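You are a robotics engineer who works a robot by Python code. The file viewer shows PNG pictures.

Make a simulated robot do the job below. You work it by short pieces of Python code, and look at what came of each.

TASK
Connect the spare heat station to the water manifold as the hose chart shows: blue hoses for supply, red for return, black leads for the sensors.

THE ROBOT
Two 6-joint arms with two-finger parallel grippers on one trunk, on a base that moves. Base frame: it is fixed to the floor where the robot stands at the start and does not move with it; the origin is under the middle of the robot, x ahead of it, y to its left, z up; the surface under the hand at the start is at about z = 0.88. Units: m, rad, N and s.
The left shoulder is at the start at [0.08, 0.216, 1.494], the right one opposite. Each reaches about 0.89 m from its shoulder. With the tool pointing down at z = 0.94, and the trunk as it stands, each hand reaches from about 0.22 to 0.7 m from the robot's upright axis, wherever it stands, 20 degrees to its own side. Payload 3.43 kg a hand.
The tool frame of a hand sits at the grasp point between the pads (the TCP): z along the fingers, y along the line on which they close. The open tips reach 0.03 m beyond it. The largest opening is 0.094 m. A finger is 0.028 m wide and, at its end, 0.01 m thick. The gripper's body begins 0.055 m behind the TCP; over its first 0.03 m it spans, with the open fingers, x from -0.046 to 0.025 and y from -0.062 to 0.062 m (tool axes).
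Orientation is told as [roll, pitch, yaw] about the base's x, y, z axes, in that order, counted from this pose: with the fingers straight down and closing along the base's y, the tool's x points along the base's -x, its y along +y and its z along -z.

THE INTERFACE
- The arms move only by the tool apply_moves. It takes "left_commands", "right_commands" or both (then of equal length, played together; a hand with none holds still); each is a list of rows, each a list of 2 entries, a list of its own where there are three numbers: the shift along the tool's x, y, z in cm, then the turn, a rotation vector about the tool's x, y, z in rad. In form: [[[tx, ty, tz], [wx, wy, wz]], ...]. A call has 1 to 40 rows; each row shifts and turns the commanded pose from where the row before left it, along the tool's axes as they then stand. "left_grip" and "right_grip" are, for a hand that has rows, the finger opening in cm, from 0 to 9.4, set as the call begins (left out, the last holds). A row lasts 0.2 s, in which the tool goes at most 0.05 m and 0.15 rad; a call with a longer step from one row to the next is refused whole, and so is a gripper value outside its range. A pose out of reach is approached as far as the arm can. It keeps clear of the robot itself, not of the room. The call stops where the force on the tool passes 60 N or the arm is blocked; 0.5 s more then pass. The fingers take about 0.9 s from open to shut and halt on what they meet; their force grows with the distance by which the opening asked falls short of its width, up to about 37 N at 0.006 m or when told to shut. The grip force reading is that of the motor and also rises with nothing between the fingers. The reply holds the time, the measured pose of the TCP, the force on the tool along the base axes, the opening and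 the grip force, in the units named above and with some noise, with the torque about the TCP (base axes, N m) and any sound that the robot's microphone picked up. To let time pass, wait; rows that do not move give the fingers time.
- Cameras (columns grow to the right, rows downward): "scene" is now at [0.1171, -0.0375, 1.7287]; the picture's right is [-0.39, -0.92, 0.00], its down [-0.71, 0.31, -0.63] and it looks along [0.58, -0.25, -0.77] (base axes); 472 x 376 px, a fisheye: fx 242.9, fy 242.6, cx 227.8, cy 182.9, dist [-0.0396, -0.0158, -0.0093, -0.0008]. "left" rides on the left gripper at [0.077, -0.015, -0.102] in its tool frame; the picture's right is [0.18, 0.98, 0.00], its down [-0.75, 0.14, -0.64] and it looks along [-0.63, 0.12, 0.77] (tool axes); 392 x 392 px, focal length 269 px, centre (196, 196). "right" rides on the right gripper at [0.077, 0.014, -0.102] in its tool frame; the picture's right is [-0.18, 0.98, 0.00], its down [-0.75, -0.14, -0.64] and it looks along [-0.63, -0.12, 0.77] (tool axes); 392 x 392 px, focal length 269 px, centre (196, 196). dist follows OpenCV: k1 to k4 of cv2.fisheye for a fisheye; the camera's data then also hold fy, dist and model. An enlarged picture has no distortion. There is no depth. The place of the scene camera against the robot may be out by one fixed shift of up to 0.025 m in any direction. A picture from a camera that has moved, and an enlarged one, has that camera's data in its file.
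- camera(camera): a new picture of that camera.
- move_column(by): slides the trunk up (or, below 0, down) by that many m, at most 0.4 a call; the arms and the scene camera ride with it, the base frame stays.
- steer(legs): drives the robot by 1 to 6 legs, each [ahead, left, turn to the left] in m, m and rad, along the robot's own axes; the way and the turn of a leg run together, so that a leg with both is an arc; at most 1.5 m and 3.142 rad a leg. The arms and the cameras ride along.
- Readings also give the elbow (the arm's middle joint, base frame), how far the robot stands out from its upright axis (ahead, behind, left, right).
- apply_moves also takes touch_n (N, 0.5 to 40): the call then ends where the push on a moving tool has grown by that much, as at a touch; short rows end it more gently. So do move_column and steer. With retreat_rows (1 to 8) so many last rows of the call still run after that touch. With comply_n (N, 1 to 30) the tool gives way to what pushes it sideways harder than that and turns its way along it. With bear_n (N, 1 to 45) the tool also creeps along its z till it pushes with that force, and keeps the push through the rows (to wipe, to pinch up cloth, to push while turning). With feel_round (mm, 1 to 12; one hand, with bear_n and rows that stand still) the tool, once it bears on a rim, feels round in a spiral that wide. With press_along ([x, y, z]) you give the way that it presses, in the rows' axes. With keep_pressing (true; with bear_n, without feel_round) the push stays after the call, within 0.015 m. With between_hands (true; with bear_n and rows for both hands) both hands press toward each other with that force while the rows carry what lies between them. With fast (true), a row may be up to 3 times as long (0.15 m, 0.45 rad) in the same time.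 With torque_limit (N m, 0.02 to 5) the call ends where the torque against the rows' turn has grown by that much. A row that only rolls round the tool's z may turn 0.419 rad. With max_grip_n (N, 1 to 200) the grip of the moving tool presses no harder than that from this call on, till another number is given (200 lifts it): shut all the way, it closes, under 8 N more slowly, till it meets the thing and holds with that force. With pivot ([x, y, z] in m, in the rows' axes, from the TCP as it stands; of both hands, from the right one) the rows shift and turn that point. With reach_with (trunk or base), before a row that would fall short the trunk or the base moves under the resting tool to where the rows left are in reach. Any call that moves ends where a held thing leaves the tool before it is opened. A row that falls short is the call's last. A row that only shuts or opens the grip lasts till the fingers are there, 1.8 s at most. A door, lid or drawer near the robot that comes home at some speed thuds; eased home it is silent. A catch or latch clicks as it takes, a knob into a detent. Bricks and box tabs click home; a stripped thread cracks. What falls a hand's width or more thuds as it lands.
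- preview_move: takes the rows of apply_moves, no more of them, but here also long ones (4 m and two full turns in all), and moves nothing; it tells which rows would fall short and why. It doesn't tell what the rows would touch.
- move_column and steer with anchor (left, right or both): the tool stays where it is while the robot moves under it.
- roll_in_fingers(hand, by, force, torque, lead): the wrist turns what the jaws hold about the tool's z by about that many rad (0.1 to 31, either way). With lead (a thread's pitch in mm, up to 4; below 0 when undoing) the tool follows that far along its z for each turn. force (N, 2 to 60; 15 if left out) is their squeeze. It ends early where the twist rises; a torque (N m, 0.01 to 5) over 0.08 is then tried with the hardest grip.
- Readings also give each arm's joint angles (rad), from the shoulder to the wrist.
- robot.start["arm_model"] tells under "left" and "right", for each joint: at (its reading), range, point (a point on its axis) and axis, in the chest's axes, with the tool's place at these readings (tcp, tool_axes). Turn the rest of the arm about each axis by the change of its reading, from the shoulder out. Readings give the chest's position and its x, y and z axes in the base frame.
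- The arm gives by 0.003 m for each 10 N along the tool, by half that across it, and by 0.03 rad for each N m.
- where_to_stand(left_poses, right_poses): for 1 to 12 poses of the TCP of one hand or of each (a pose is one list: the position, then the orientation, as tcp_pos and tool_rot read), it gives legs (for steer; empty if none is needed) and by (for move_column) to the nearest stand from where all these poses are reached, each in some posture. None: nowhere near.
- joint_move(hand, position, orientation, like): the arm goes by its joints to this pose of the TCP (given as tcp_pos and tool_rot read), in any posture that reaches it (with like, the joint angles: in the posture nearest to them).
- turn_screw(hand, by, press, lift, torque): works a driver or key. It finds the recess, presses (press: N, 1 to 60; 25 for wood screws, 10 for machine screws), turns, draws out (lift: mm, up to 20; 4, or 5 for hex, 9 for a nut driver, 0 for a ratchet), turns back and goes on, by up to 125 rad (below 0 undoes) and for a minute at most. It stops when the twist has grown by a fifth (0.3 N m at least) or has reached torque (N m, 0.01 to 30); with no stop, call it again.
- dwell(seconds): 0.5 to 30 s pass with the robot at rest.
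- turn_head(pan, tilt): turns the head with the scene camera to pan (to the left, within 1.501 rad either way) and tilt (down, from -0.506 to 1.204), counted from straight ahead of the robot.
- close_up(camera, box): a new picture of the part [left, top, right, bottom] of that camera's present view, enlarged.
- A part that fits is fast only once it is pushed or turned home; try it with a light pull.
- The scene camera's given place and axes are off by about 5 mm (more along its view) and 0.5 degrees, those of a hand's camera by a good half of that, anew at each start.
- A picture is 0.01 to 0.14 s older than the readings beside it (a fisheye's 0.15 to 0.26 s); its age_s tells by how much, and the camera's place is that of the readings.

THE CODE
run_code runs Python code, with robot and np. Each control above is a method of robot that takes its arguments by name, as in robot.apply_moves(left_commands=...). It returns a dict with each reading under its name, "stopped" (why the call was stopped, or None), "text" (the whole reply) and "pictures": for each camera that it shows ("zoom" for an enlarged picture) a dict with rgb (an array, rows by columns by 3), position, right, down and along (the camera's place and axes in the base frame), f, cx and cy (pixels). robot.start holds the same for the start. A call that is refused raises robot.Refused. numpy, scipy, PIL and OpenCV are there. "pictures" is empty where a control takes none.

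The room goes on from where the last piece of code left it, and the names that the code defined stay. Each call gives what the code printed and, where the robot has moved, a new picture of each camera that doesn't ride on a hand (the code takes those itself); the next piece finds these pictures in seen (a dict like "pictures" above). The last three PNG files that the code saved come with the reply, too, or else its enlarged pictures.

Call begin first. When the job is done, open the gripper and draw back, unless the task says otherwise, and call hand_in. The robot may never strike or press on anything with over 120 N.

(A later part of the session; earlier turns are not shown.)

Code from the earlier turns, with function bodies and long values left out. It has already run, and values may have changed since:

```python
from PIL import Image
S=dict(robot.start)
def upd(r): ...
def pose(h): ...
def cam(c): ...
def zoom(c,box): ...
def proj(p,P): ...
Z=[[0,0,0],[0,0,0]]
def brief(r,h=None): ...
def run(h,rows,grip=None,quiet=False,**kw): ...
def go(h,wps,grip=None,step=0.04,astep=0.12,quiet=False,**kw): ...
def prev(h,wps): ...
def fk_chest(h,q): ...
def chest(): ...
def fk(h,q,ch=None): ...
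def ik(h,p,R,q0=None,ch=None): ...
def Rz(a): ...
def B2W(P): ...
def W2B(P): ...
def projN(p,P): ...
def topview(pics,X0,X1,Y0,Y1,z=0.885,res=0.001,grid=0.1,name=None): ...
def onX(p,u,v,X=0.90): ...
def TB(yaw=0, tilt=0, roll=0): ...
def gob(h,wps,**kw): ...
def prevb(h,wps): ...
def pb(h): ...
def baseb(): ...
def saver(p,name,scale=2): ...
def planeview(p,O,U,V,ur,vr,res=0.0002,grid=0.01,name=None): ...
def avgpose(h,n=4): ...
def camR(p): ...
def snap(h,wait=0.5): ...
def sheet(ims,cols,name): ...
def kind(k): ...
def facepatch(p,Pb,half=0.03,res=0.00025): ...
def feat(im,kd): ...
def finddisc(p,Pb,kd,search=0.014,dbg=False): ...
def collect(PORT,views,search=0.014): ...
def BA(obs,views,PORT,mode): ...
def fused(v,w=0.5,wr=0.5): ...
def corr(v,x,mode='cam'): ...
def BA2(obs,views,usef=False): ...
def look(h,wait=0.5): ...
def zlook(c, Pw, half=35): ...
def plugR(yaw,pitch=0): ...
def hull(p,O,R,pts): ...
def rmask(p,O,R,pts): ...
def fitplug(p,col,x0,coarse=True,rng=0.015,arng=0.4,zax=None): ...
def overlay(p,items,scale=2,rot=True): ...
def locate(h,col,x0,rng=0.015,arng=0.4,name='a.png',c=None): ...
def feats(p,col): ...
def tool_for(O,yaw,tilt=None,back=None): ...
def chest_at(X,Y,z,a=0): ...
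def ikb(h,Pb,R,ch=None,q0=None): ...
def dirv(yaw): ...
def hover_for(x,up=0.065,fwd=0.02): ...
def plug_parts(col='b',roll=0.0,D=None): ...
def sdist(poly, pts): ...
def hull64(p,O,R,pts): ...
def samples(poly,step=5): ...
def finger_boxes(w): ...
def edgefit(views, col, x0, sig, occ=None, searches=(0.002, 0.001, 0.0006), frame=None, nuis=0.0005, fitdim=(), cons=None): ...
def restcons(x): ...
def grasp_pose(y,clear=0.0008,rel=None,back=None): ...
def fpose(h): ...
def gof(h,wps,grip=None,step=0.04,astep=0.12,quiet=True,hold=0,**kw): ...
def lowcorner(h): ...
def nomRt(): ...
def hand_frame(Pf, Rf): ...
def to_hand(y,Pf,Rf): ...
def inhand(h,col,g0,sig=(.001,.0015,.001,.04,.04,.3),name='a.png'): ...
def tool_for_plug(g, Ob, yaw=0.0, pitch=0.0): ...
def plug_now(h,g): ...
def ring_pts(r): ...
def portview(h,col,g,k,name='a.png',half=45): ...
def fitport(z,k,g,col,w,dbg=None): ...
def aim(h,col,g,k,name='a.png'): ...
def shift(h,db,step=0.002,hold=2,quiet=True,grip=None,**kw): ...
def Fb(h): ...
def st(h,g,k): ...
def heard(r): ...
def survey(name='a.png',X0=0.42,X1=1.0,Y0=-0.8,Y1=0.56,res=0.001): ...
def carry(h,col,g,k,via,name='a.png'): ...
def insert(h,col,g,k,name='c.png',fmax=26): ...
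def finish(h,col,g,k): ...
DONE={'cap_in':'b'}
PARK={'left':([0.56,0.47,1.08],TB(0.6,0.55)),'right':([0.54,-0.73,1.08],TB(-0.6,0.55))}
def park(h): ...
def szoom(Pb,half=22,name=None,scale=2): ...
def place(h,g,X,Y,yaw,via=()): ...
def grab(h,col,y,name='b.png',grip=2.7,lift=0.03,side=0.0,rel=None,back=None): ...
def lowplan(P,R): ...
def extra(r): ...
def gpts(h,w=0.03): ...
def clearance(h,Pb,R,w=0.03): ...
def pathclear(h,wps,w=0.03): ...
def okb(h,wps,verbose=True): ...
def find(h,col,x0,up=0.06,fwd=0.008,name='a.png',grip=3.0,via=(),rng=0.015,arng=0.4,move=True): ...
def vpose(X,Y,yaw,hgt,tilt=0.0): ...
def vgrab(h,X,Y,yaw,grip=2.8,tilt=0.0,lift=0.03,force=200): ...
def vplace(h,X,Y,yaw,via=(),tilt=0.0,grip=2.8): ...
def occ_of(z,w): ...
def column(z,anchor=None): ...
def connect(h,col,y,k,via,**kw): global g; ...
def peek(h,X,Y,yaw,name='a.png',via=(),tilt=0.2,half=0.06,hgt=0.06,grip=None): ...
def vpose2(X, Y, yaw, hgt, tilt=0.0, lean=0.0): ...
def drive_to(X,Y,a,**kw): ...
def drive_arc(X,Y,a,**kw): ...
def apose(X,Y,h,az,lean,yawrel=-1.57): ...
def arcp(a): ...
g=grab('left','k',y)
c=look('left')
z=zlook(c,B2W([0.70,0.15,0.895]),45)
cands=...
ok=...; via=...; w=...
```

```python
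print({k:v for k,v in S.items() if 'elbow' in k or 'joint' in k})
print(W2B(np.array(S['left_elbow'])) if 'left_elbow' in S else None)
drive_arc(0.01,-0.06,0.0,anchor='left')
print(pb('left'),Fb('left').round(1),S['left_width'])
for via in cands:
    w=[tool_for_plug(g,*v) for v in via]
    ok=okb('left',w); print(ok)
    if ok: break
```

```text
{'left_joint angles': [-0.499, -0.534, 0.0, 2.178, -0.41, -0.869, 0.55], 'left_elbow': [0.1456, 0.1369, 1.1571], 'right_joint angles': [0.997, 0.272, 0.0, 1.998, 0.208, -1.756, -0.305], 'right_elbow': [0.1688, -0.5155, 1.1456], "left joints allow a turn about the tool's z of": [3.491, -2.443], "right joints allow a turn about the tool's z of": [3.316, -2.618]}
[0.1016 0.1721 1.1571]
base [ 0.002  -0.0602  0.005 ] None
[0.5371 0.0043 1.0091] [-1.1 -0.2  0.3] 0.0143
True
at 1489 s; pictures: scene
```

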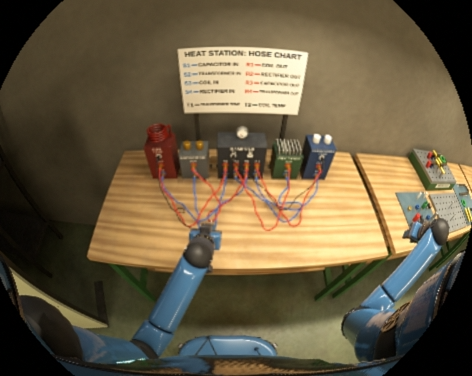

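```python
r=gof('left',w[:3],step=0.02,astep=0.1,hold=1); print(r['stopped'],Fb('left').round(1),pb('left'))
r=gof('left',w[3:],step=0.01,astep=0.1,hold=1,touch_n=4); print(r['stopped'],Fb('left').round(1),pb('left'))
survey('a.png')
szoom([0.65,0.28,0.93],50,'b.png')
```

```text
None [ 0.4 -0.2  0.1] [0.485  0.3292 1.0141]
None [-0.4  0.9 -0.8] [0.4289 0.4546 1.0663]
at 1499 s; pictures: scene, a.png, b.png
```

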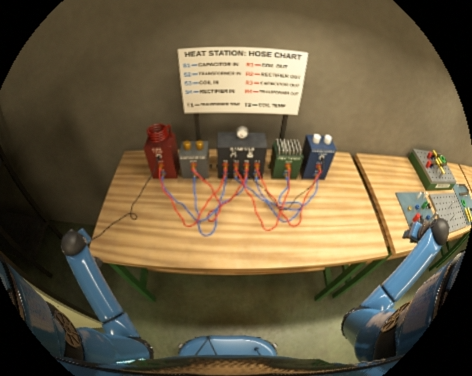

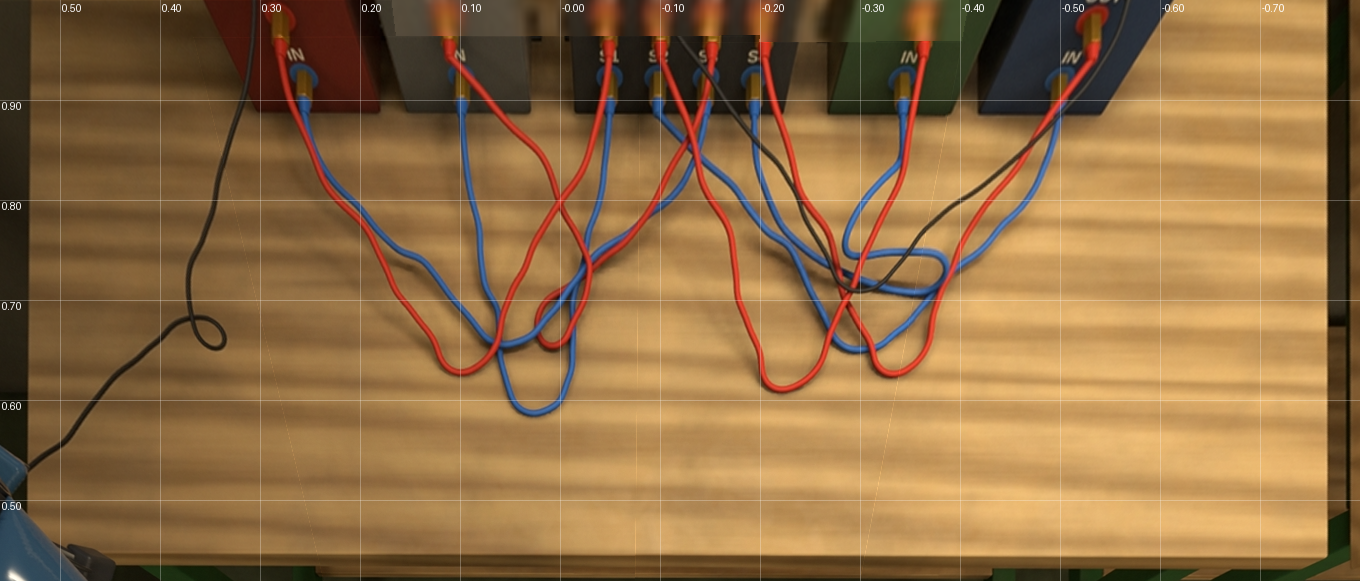

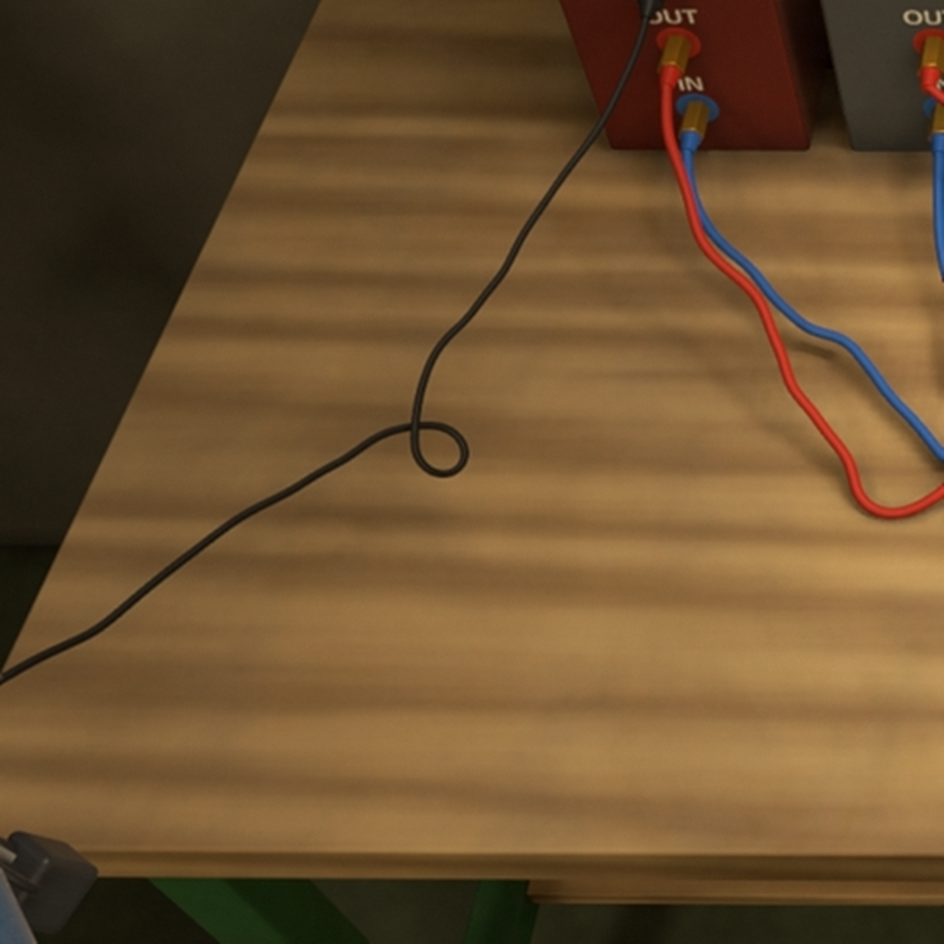

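```python
for via in ([([0.45,0.35,1.10],0.7,0.45),([0.48,0.15,1.12],0.2,0.55),([0.56,-0.03,1.12],-0.1,0.5),([0.66,-0.12,1.11],-0.1,0.35)],
            [([0.47,0.35,1.09],0.7,0.55),([0.51,0.15,1.11],0.2,0.65),([0.57,-0.03,1.11],-0.1,0.6),([0.66,-0.12,1.11],-0.1,0.45)]):
    w=[tool_for_plug(g,*v) for v in via]
    ok=okb('left',w); print(ok)
    if ok: break
if ok:
    r=gof('left',w,step=0.02,astep=0.1,hold=1); print(r['stopped'],Fb('left').round(1),pb('left'))
    survey('a.png')
    c=look('left'); saver(c,'b.png')
```

```text
True
None [ 1.  -0.6 -0.1] [ 0.6276 -0.1162  1.1228]
at 1507 s; pictures: scene, a.png, b.png
```

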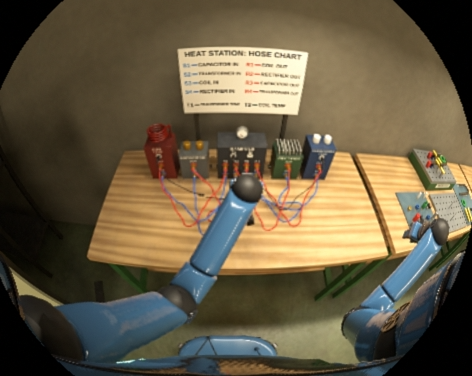

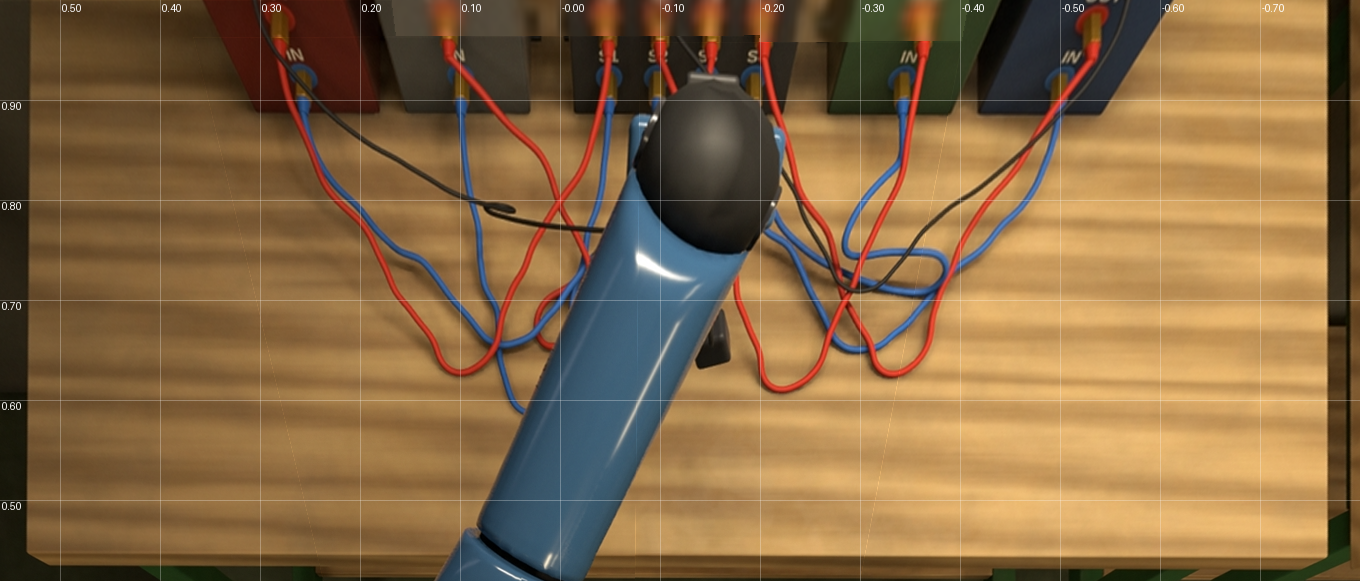

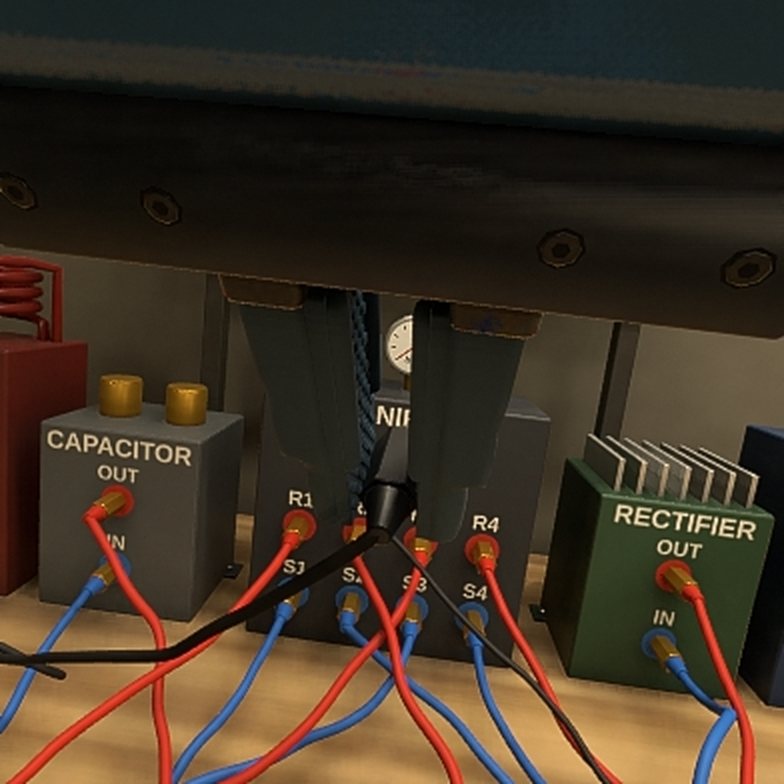

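```python
drive_arc(0.148,-0.118,0.0,anchor='left'); print(pb('left'),Fb('left').round(1),S['left_width'])
w=[tool_for_plug(g,[0.77,-0.145,1.08],-0.05,0.15)]
if okb('left',w):
    gof('left',w,step=0.02,hold=1)
    column(1.42,anchor='left'); print(pb('left'),Fb('left').round(1))
    gg=carry('left','k',g,'T2',[([0.79,-0.15,1.06],0,0.05)])
    if gg is not None:
        g1,err,c=aim('left','k',g,'T2','a.png')
```

```text
base [ 0.1548 -0.1195 -0.003 ] None
[ 0.6265 -0.1161  1.1221] [-0.7 -0.5  0.2] 0.0143
chest 1.4218
[ 0.7436 -0.1434  1.1014] [-0.5  0.7  0.3]
carried; F [ 0.   0.2 -1. ] w 0.0143 None
g [ 0.015  -0.0007  0.0021 -0.0142  0.0047  0.0471] inl 0.85 | port off [0.     0.0002 0.0001] q 0.97 vis 0.29 | port-tip [ 0.0222 -0.0008  0.0008] yaw -0.002 pitch 0.001
at 1517 s; pictures: scene, a.png
```

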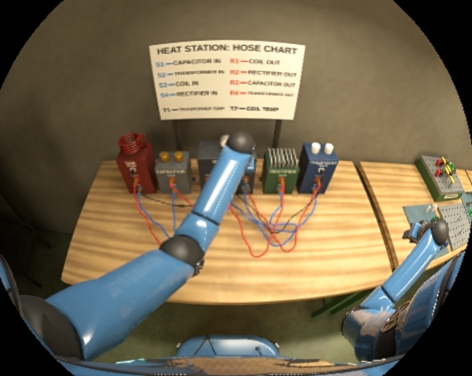

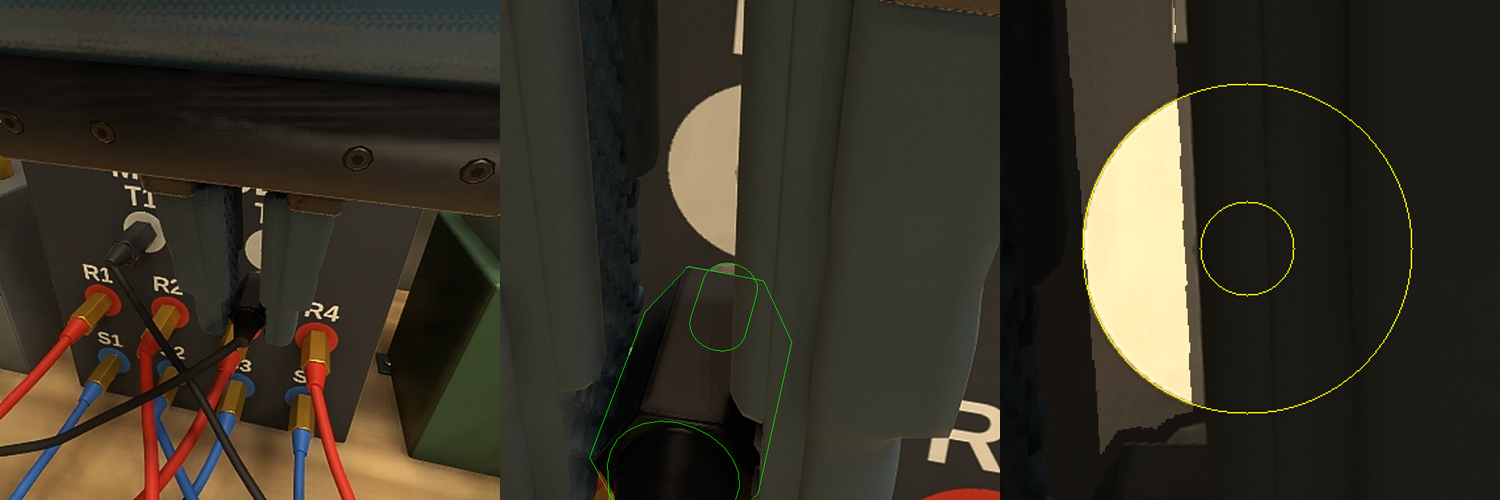

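```python
ok=insert('left','k',g1,'T2'); print(ok)
c=look('left'); saver(c,'b.png')
print(DONE,len(DONE))
```

```text
g [ 0.015  -0.0006  0.0021 -0.0217  0.002   0.047 ] inl 0.86 | port off [0.     0.0002 0.0001] q 0.97 vis 0.29 | port-tip [ 0.0223 -0.0008  0.0009] yaw -0.009 pitch -0.002
g [ 0.015  -0.0008  0.0021 -0.0195  0.0056  0.0186] inl 0.77 | port off [0.     0.0006 0.0002] q 0.97 vis 0.20 | port-tip [0.0078 0.     0.0004] yaw -0.007 pitch 0.002
   >> heard: snap
-11.1:1(0,-0) -9.6:1(-0,-2) -7.4:3(-1,-1) -7.3:4(1,-1) -5.9:6(-0,-1) -5.2:8(1,-0) -2.6:8(2,-1) -0.4:8(-0,-3)
  O-port [-0.3944  0.8858 -0.0819] yaw -0.007 pitch -0.009 F [-8.1 -0.2 -2.7] M [-0.    0.26  0.04] w 0.0143
  O-port [-0.0975  0.533   0.0813] yaw -0.007 pitch 0.004 F [ 3.1 -0.2 -0.9] M [ 0.04 -0.06  0.  ] w 0.0143
pull test HELD
True
{'cap_in': 'b', 'S1': 'b', 'S3': 'b', 'coil_in': 'b', 'S4': 'b', 'rec_in': 'b', 'S2': 'b', 'tr_in': 'b', 'R3': 'r', 'cap_out': 'r', 'coil_out': 'r', 'R1': 'r', 'tr_out': 'r', 'R4': 'r', 'rec_out': 'r', 'R2': 'r', 'tr_t': 'k', 'T1': 'k', 'coil_t': 'k', 'T2': 'k'} 20
at 1534 s; pictures: scene, c.png, b.png
```

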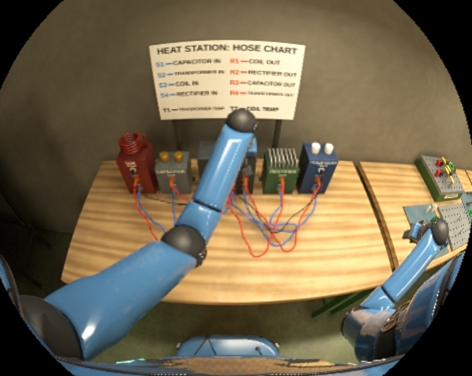

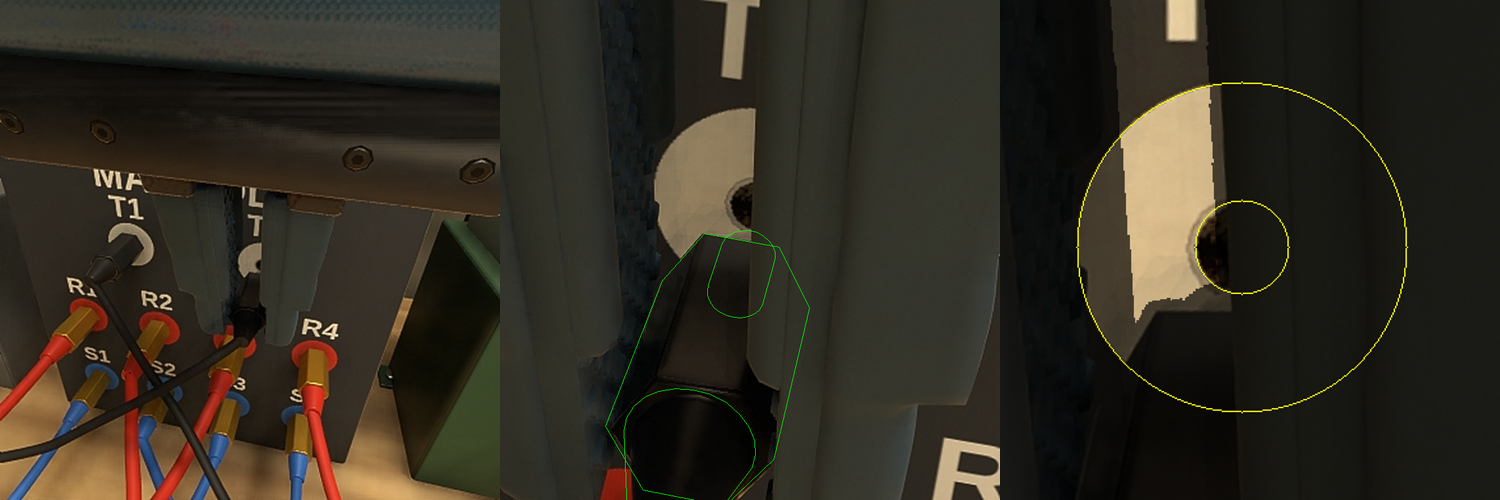

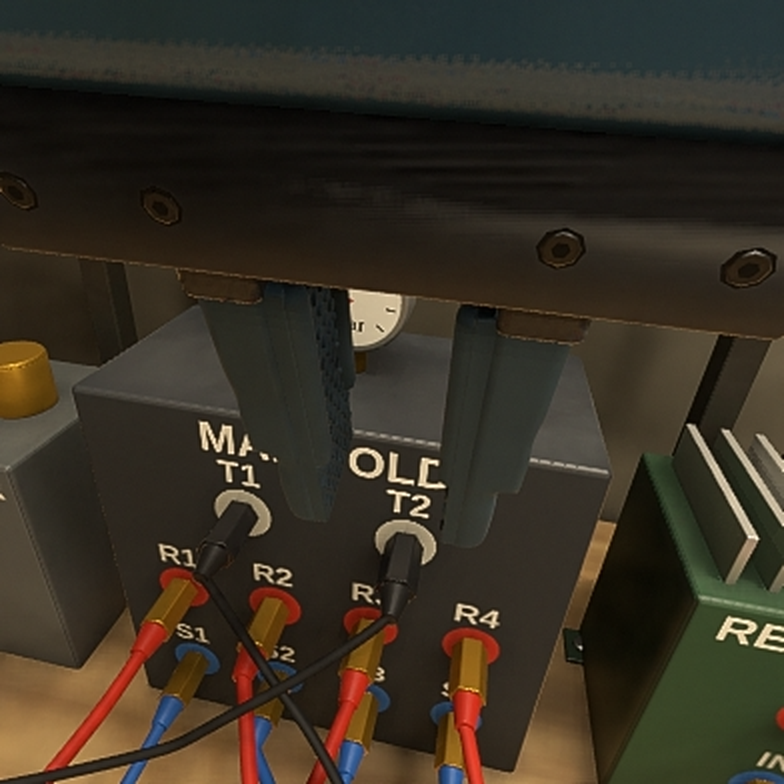

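```python
w=[([0.78,-0.13,1.15],TB(0,0.6)),([0.75,0.25,1.15],TB(0,0.65)),PARK['left']]
if okb('left',w): gof('left',w)
print(pb('left'),pb('right'),S['left_width'],S['right_width'])
upd(robot.dwell(seconds=3))
z=zoom('scene',[145,35,315,125]); Image.fromarray(z['rgb']).save('a.png')
z=zoom('scene',[112,125,232,275]); Image.fromarray(z['rgb']).save('b.png')
z=zoom('scene',[195,125,345,275]); Image.fromarray(z['rgb']).save('c.png')
```

```text
[0.5609 0.4712 1.0772] [ 0.5356 -0.7319  1.0825] 0.0275 0.0275
at 1542 s; pictures: scene, a.png, b.png, c.png
```

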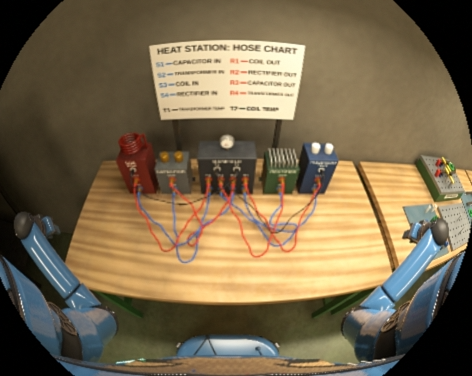

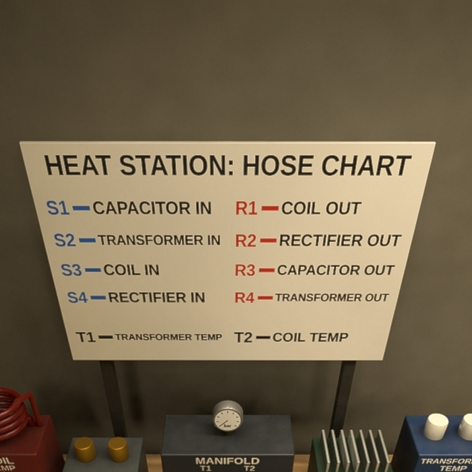

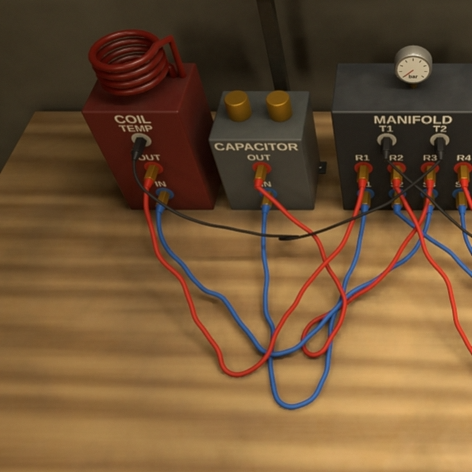

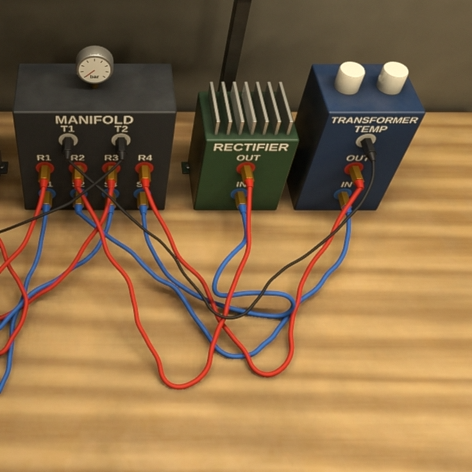

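```python
p=cam('scene'); ims=[]
for Y,z_,half in ((0.241,0.975,16),(0.091,0.95,14),(-0.065,0.975,17),(-0.17,0.975,17),(-0.329,0.95,14),(-0.479,0.975,16)):
    u,v=proj(p,B2W(np.array([0.875,Y,z_]))); z=zoom('scene',[u-half,v-half,u+half,v+half]); ims.append(Image.fromarray(z['rgb']).resize((520,520),Image.LANCZOS))
sheet(ims,3,'a.png')
survey('b.png')
```

```text
at 1542 s; pictures: a.png, b.png
```

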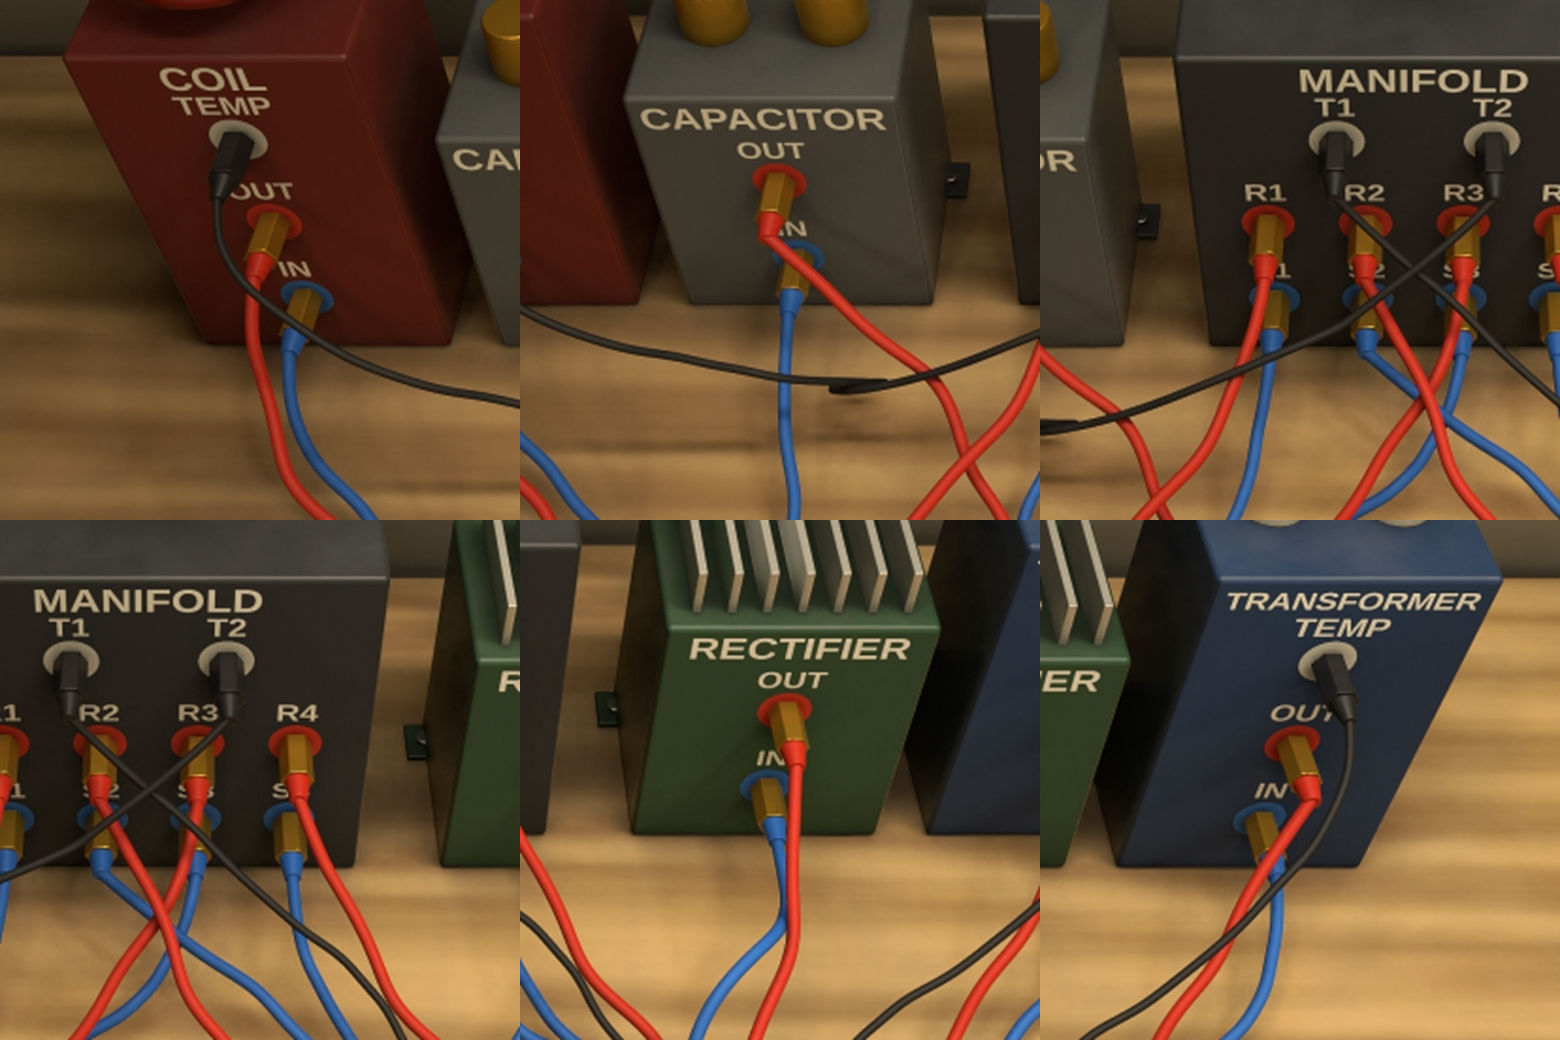

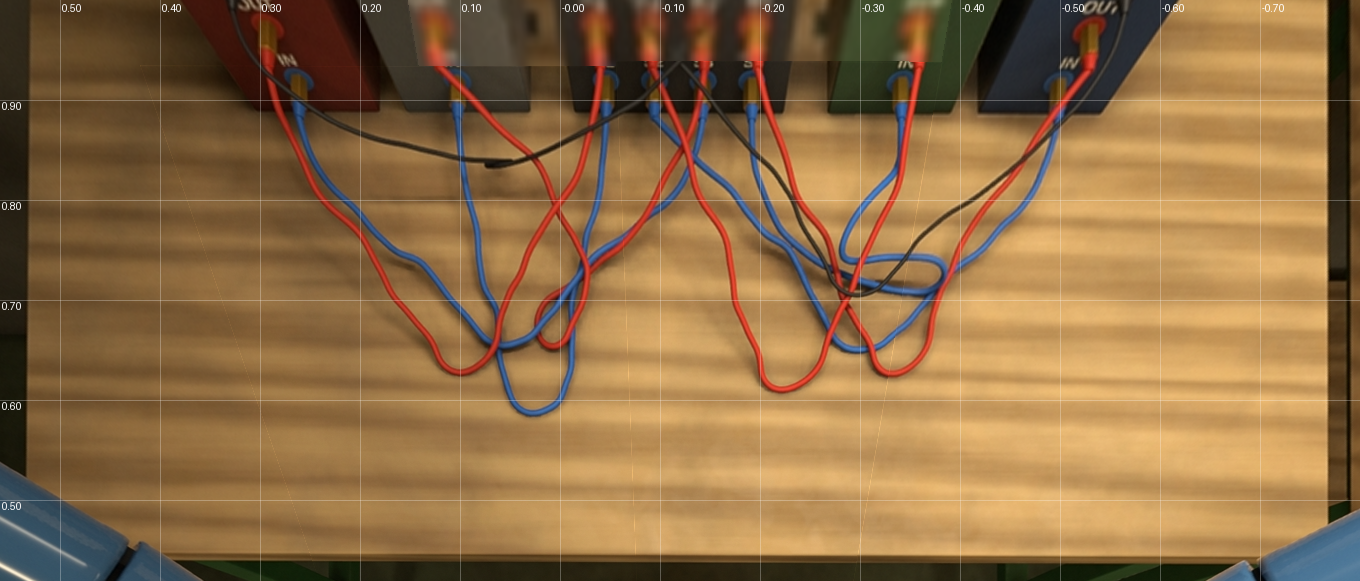

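```python
r=upd(robot.apply_moves(left_commands=[Z]*5,right_commands=[Z]*5,left_grip=8.0,right_grip=8.0))
print(r['stopped'],S['left_width'],S['right_width'],pb('left'),pb('right'),Fb('left').round(1),Fb('right').round(1))
```

```text
None 0.0798 0.0805 [0.5608 0.471  1.077 ] [ 0.5346 -0.7319  1.0822] [ 0.8 -0.6 -0.4] [-0.1 -0.1 -0.4]
at 1544 s; pictures: scene
```

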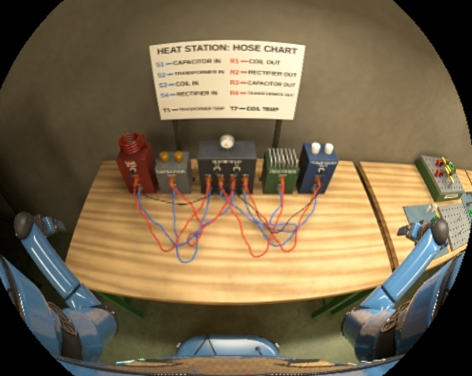

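Request:
hand_in()

```text
Handed in.
```

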